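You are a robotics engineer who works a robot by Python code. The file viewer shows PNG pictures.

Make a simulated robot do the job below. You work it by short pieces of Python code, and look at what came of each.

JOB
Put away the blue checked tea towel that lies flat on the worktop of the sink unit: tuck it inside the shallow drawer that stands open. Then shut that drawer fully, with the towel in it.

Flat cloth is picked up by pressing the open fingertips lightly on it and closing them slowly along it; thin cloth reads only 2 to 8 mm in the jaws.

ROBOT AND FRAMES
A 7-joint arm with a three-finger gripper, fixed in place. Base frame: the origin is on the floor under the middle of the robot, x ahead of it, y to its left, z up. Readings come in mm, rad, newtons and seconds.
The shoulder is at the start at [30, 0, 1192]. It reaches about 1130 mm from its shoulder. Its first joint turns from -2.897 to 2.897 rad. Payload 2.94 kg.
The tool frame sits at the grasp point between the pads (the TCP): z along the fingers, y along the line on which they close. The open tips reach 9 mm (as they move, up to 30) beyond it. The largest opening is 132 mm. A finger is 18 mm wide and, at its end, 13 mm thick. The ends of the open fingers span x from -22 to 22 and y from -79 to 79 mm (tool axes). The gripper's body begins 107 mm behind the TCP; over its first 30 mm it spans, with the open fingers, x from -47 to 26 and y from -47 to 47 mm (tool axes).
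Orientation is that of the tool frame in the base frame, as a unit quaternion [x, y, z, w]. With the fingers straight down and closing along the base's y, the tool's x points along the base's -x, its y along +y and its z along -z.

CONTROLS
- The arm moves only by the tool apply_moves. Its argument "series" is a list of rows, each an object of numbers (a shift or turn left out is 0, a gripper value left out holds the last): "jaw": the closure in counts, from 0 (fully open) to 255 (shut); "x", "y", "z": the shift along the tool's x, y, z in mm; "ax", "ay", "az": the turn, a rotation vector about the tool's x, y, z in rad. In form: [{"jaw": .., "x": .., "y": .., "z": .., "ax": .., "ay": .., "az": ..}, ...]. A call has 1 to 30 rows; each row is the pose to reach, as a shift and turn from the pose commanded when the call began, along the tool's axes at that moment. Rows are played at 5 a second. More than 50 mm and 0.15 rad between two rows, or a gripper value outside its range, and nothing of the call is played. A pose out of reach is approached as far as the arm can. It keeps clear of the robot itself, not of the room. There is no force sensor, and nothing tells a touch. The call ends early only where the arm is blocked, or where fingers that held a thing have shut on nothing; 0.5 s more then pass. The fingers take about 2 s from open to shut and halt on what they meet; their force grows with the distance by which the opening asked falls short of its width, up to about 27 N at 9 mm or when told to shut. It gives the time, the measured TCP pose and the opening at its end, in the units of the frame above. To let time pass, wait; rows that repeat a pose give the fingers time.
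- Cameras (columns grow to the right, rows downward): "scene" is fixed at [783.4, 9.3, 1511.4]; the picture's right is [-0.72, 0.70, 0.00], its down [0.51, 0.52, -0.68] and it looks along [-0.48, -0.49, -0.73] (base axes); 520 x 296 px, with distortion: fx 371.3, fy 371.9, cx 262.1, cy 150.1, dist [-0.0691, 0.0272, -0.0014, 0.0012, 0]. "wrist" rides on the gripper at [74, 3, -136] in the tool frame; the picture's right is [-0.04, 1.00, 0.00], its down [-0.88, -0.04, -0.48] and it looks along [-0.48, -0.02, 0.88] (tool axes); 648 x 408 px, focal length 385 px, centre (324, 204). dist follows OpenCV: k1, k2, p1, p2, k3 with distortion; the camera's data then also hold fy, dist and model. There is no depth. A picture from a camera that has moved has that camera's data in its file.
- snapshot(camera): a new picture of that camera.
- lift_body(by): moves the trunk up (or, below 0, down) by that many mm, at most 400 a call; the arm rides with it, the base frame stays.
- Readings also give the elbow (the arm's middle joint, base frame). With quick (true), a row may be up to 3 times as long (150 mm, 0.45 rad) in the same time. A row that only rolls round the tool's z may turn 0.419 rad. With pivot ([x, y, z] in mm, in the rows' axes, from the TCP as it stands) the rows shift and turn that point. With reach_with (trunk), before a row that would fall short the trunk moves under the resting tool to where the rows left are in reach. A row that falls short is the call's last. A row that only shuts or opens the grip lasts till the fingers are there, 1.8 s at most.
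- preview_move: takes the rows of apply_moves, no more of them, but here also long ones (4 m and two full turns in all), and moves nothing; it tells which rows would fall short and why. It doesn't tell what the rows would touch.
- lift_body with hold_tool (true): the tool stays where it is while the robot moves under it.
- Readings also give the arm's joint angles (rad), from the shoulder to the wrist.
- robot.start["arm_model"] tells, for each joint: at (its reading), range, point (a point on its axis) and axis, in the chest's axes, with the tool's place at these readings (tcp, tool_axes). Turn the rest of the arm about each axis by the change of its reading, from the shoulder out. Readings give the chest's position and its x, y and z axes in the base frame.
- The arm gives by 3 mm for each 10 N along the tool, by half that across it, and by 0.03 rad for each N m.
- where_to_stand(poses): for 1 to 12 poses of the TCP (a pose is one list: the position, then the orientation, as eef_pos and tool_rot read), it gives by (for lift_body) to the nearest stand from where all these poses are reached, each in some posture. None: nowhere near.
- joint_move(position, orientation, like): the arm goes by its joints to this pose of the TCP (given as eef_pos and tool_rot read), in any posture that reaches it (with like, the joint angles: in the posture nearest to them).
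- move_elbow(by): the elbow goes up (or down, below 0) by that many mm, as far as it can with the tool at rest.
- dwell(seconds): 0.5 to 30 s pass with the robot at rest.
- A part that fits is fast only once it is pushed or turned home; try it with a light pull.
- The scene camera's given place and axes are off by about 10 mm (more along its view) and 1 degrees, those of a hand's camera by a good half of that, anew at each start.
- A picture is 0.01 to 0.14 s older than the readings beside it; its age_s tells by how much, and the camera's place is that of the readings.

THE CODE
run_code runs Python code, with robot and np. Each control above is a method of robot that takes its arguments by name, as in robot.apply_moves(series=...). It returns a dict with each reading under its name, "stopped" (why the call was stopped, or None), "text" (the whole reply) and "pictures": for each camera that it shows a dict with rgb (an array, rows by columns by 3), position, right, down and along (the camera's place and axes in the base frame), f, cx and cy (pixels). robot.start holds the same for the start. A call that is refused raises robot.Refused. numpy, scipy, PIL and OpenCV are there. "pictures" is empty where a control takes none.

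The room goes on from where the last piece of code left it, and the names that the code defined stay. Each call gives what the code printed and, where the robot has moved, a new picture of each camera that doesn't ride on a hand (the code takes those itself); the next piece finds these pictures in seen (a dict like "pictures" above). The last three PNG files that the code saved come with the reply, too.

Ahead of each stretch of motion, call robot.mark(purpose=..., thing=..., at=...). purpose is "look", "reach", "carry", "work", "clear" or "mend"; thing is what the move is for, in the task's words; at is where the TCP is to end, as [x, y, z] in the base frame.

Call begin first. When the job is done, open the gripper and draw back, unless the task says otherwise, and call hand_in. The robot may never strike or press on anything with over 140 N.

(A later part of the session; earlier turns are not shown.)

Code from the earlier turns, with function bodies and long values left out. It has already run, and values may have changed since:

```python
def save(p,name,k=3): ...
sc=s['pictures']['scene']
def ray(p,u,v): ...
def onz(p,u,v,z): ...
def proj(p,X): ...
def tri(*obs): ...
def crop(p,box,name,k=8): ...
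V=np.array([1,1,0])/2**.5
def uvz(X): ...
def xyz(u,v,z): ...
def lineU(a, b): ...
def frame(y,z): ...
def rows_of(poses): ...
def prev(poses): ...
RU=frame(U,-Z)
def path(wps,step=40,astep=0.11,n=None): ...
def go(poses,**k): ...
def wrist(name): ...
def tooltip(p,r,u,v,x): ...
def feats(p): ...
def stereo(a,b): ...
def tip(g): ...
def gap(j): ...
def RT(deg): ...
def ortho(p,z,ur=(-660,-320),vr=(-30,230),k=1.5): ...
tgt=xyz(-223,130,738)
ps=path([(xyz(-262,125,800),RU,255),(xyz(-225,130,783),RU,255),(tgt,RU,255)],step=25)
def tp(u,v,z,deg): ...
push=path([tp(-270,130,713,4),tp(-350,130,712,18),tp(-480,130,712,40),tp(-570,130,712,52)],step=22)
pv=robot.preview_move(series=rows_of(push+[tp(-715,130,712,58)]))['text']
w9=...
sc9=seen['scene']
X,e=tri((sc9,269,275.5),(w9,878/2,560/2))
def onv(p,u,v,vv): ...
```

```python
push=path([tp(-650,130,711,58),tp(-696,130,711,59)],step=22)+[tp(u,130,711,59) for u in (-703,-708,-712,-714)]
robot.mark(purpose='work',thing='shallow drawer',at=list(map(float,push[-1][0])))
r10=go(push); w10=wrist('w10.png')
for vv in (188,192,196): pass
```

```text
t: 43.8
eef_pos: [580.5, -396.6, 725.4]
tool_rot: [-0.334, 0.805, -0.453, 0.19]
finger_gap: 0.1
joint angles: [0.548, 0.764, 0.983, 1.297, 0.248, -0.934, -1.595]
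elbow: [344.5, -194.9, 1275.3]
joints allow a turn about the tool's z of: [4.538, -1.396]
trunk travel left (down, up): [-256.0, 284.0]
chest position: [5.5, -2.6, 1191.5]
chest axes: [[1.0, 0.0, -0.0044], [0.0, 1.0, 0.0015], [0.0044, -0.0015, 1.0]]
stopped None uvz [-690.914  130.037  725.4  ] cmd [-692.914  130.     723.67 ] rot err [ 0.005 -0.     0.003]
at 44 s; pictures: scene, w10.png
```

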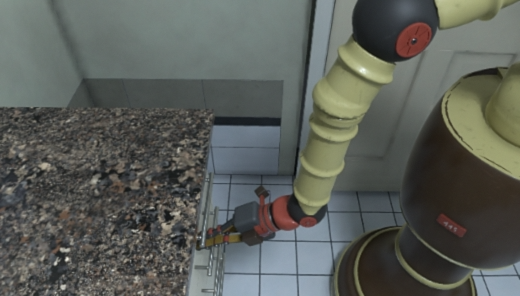

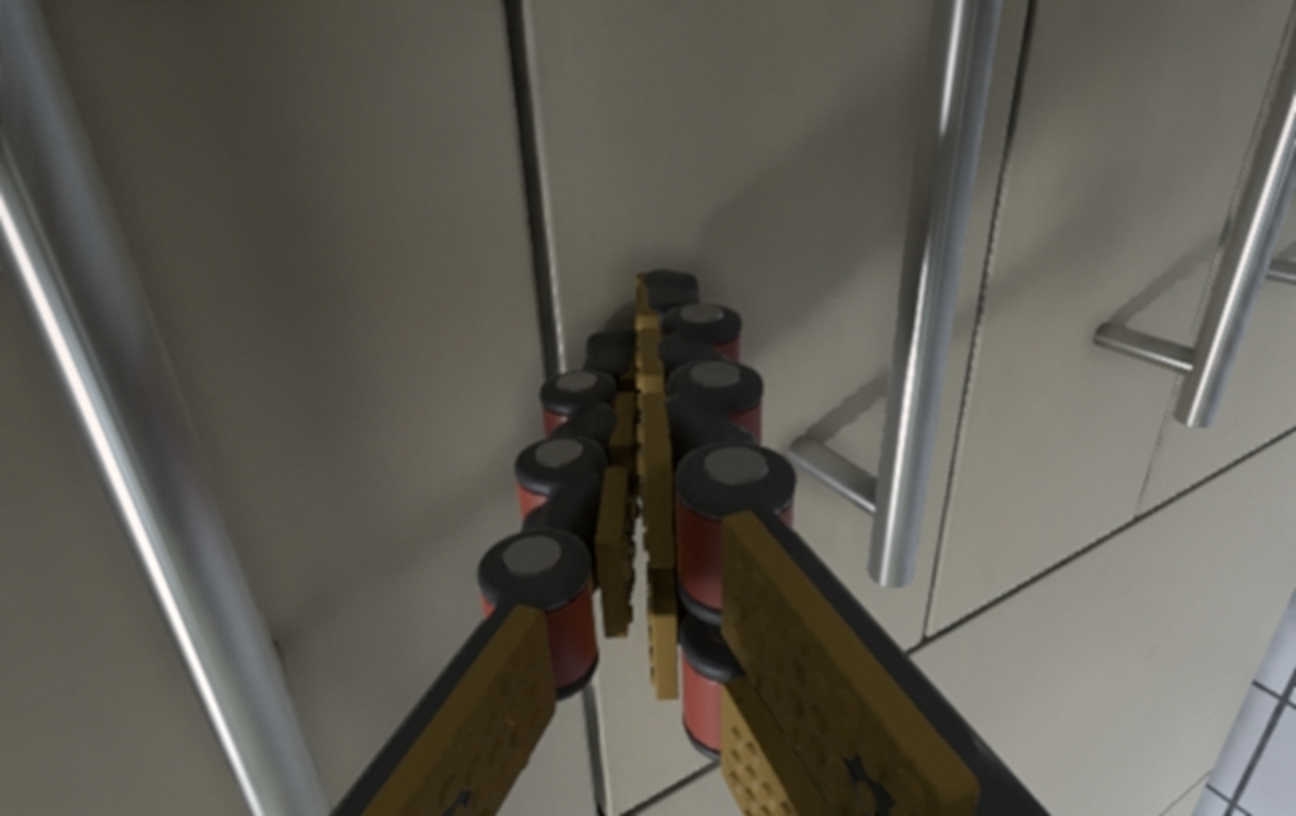

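```python
crop(w10,(410,270,530,360),'c1.png',10); crop(w10,(270,330,390,408),'c2.png',10); crop(seen['scene'],(170,160,290,296),'c3.png',7)
g=w10['rgb'].astype(float).mean(2)
def seam(xs):
    out=[]
    for x in xs:
        y0=int(round(321.5-(x-460)*0.572)); ys=np.arange(y0-5,min(408,y0+6)); c=g[ys,x]; d=np.clip(np.median(c)-c-5,0,None); out.append((x,(ys*d).sum()/d.sum(),d.sum()))
    return np.array(out)
a=seam(list(range(322,350,4))+[456,458,459]); b=seam(range(468,640,6)); k=np.polyfit(b[:,0],b[:,1],1)
print(np.c_[a[:,0],a[:,1]-np.polyval(k,a[:,0]),a[:,2]]); print(b[:4])
```

```text
[[322.      0.091 189.667]
 [326.      0.037 230.   ]
 [330.      0.118 187.667]
 [334.      0.029 196.   ]
 [338.      0.07  222.667]
 [342.      0.084 207.333]
 [346.     -0.018 201.   ]
 [456.      0.139 214.333]
 [458.      0.06  174.333]
 [459.     -0.024 189.333]]
[[468.    317.448 167.333]
 [474.    314.24  208.333]
 [480.    310.581 206.667]
 [486.    307.216 203.333]]
at 44 s; pictures: c1.png, c2.png, c3.png
```

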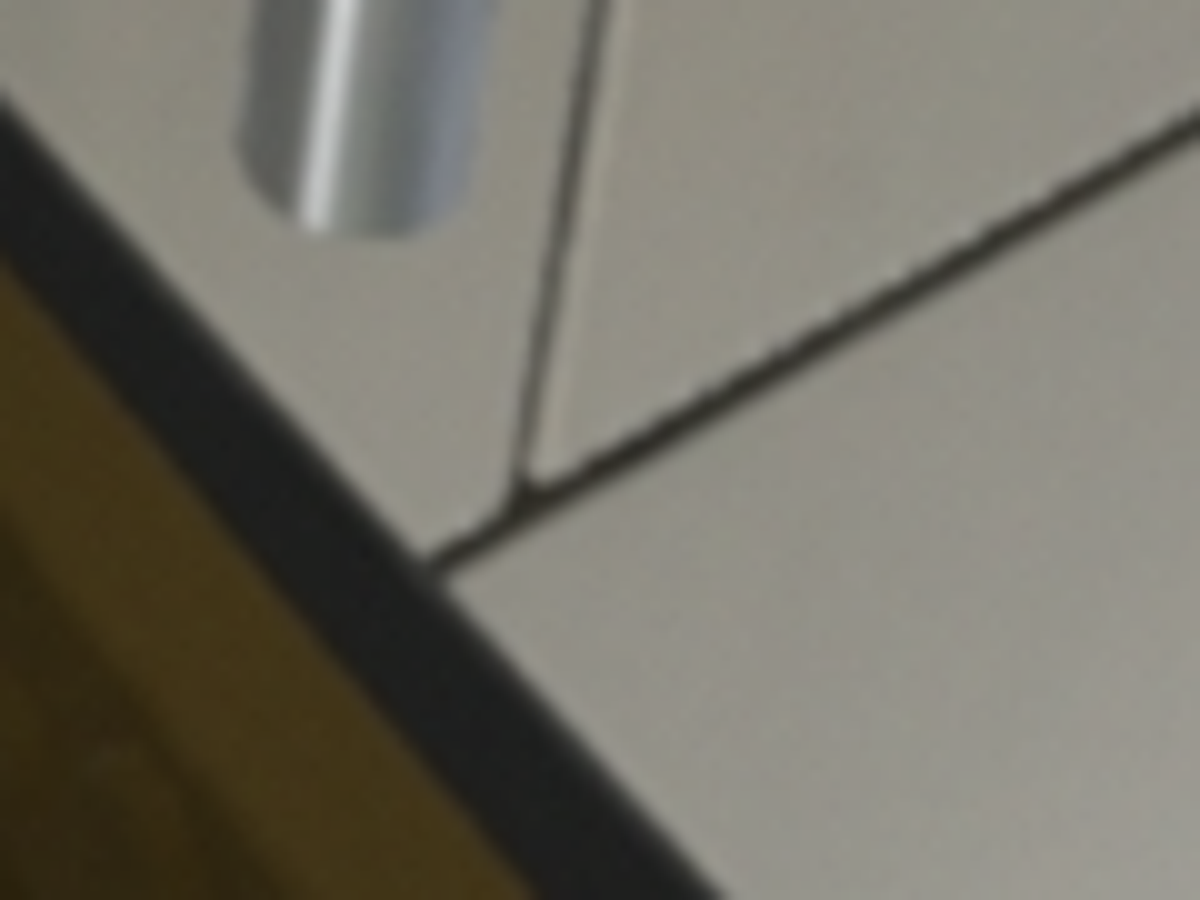

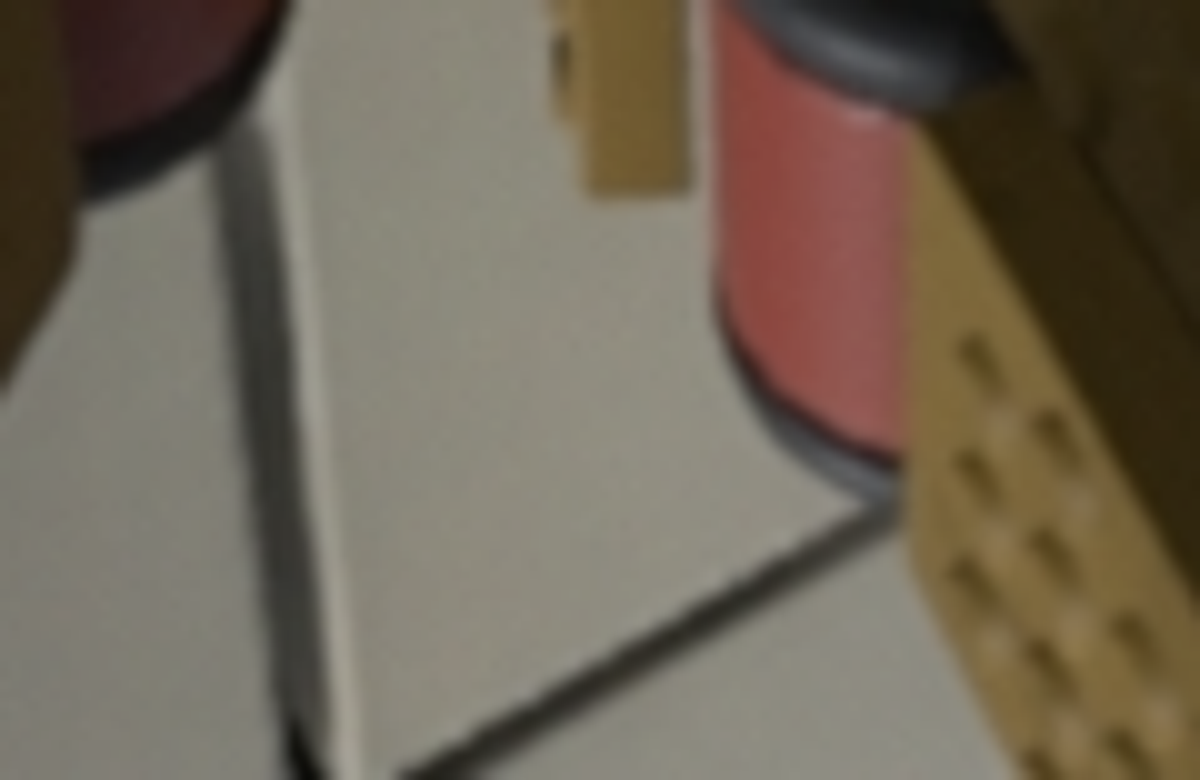

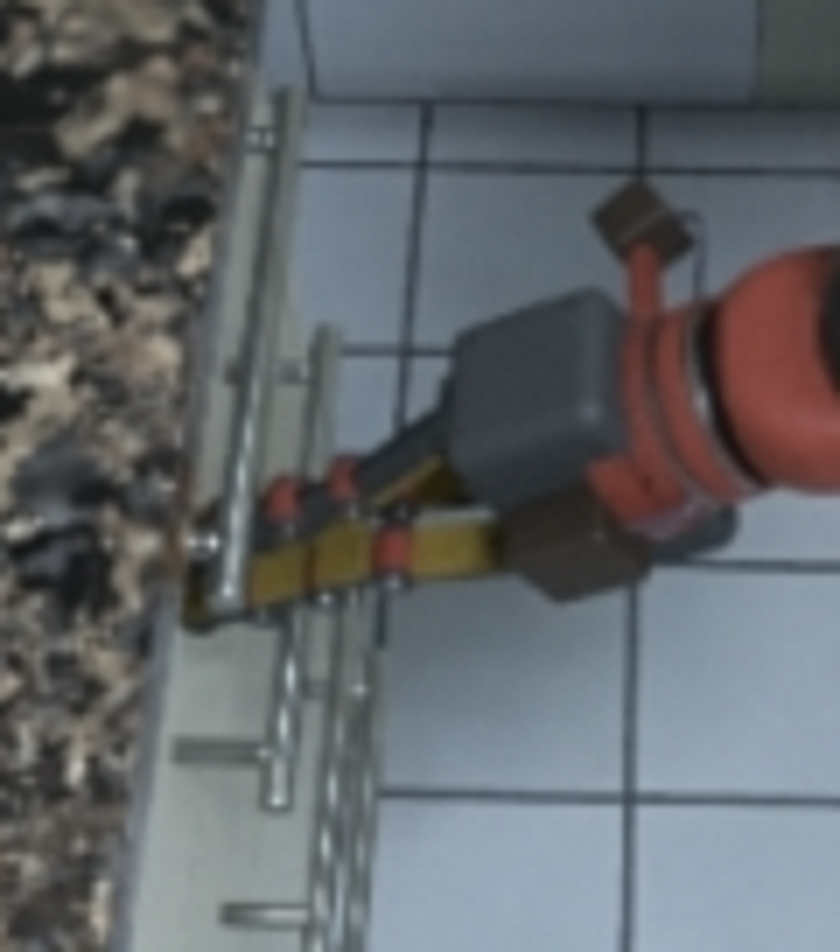

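```python
a=tp(-655,130,738,56); b=tp(-545,130,775,42)
ps=path([a,(b[0],b[1],0)],step=28)
pv=robot.preview_move(series=rows_of(ps))['text']; print(pv)
if pv.startswith('every'):
    robot.mark(purpose='clear',thing='shallow drawer',at=list(map(float,b[0])))
    r11=go(ps); w11=wrist('w11.png')
```

```text
every row is in reach
t: 45.9
eef_pos: [464.0, -282.2, 794.9]
tool_rot: [-0.359, 0.862, -0.33, 0.139]
finger_gap: 81.9
joint angles: [0.471, 0.342, 1.018, 1.787, 0.305, -0.742, -1.564]
elbow: [298.6, -137.3, 1407.3]
joints allow a turn about the tool's z of: [4.712, -1.396]
trunk travel left (down, up): [-256.0, 284.0]
chest position: [4.3, -1.2, 1191.2]
chest axes: [[1.0, 0.0, -0.0036], [0.0, 1.0, 0.0007], [0.0036, -0.0007, 1.0]]
stopped None uvz [-527.643  128.552  794.9  ] cmd [-528.539  130.     793.281] rot err [ 0.002 -0.001  0.005]
at 46 s; pictures: scene, w11.png
```

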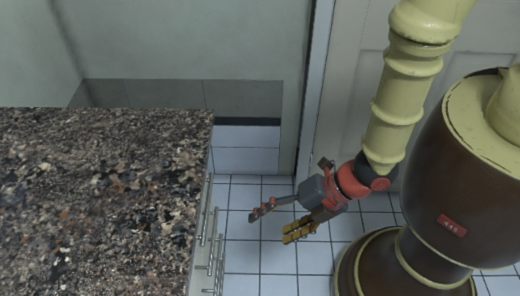

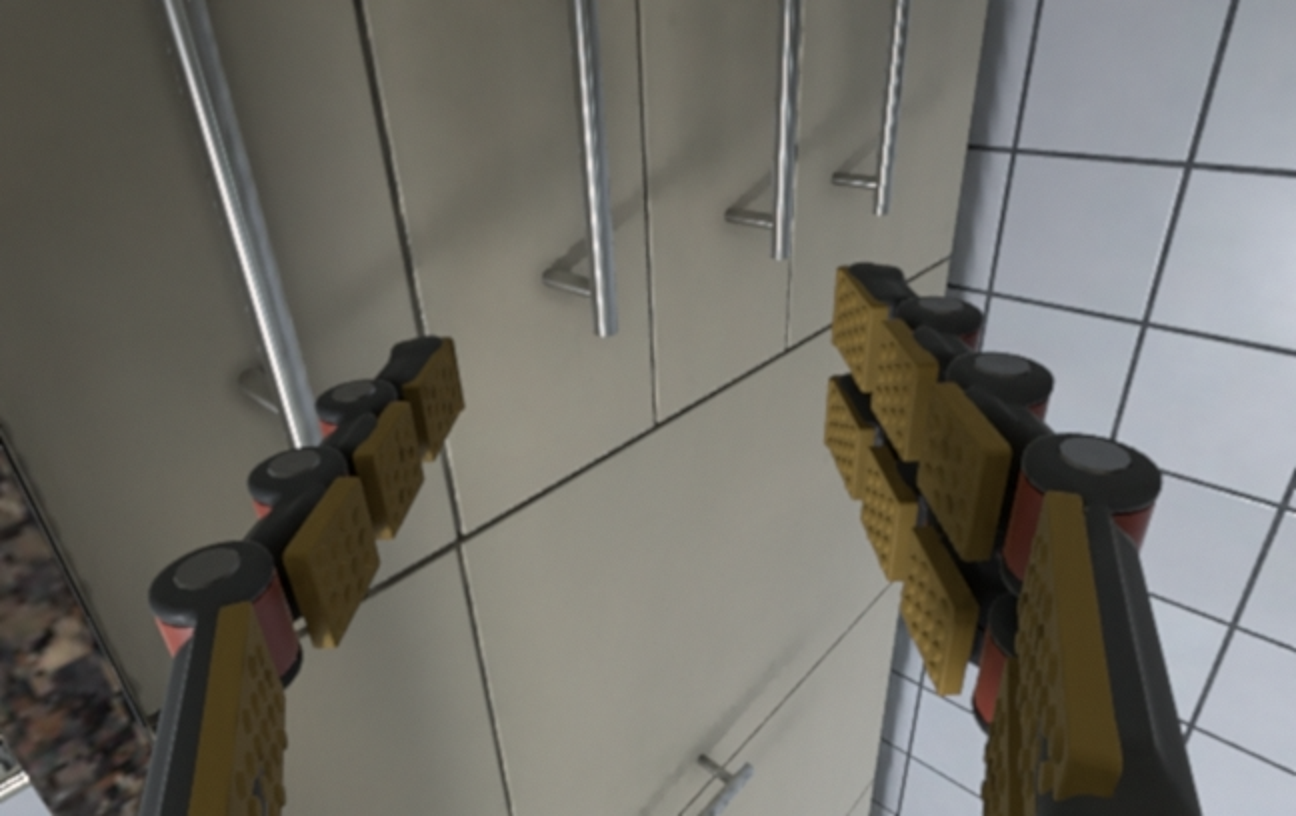

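Request:
hand_in()

```text
Handed in.
```

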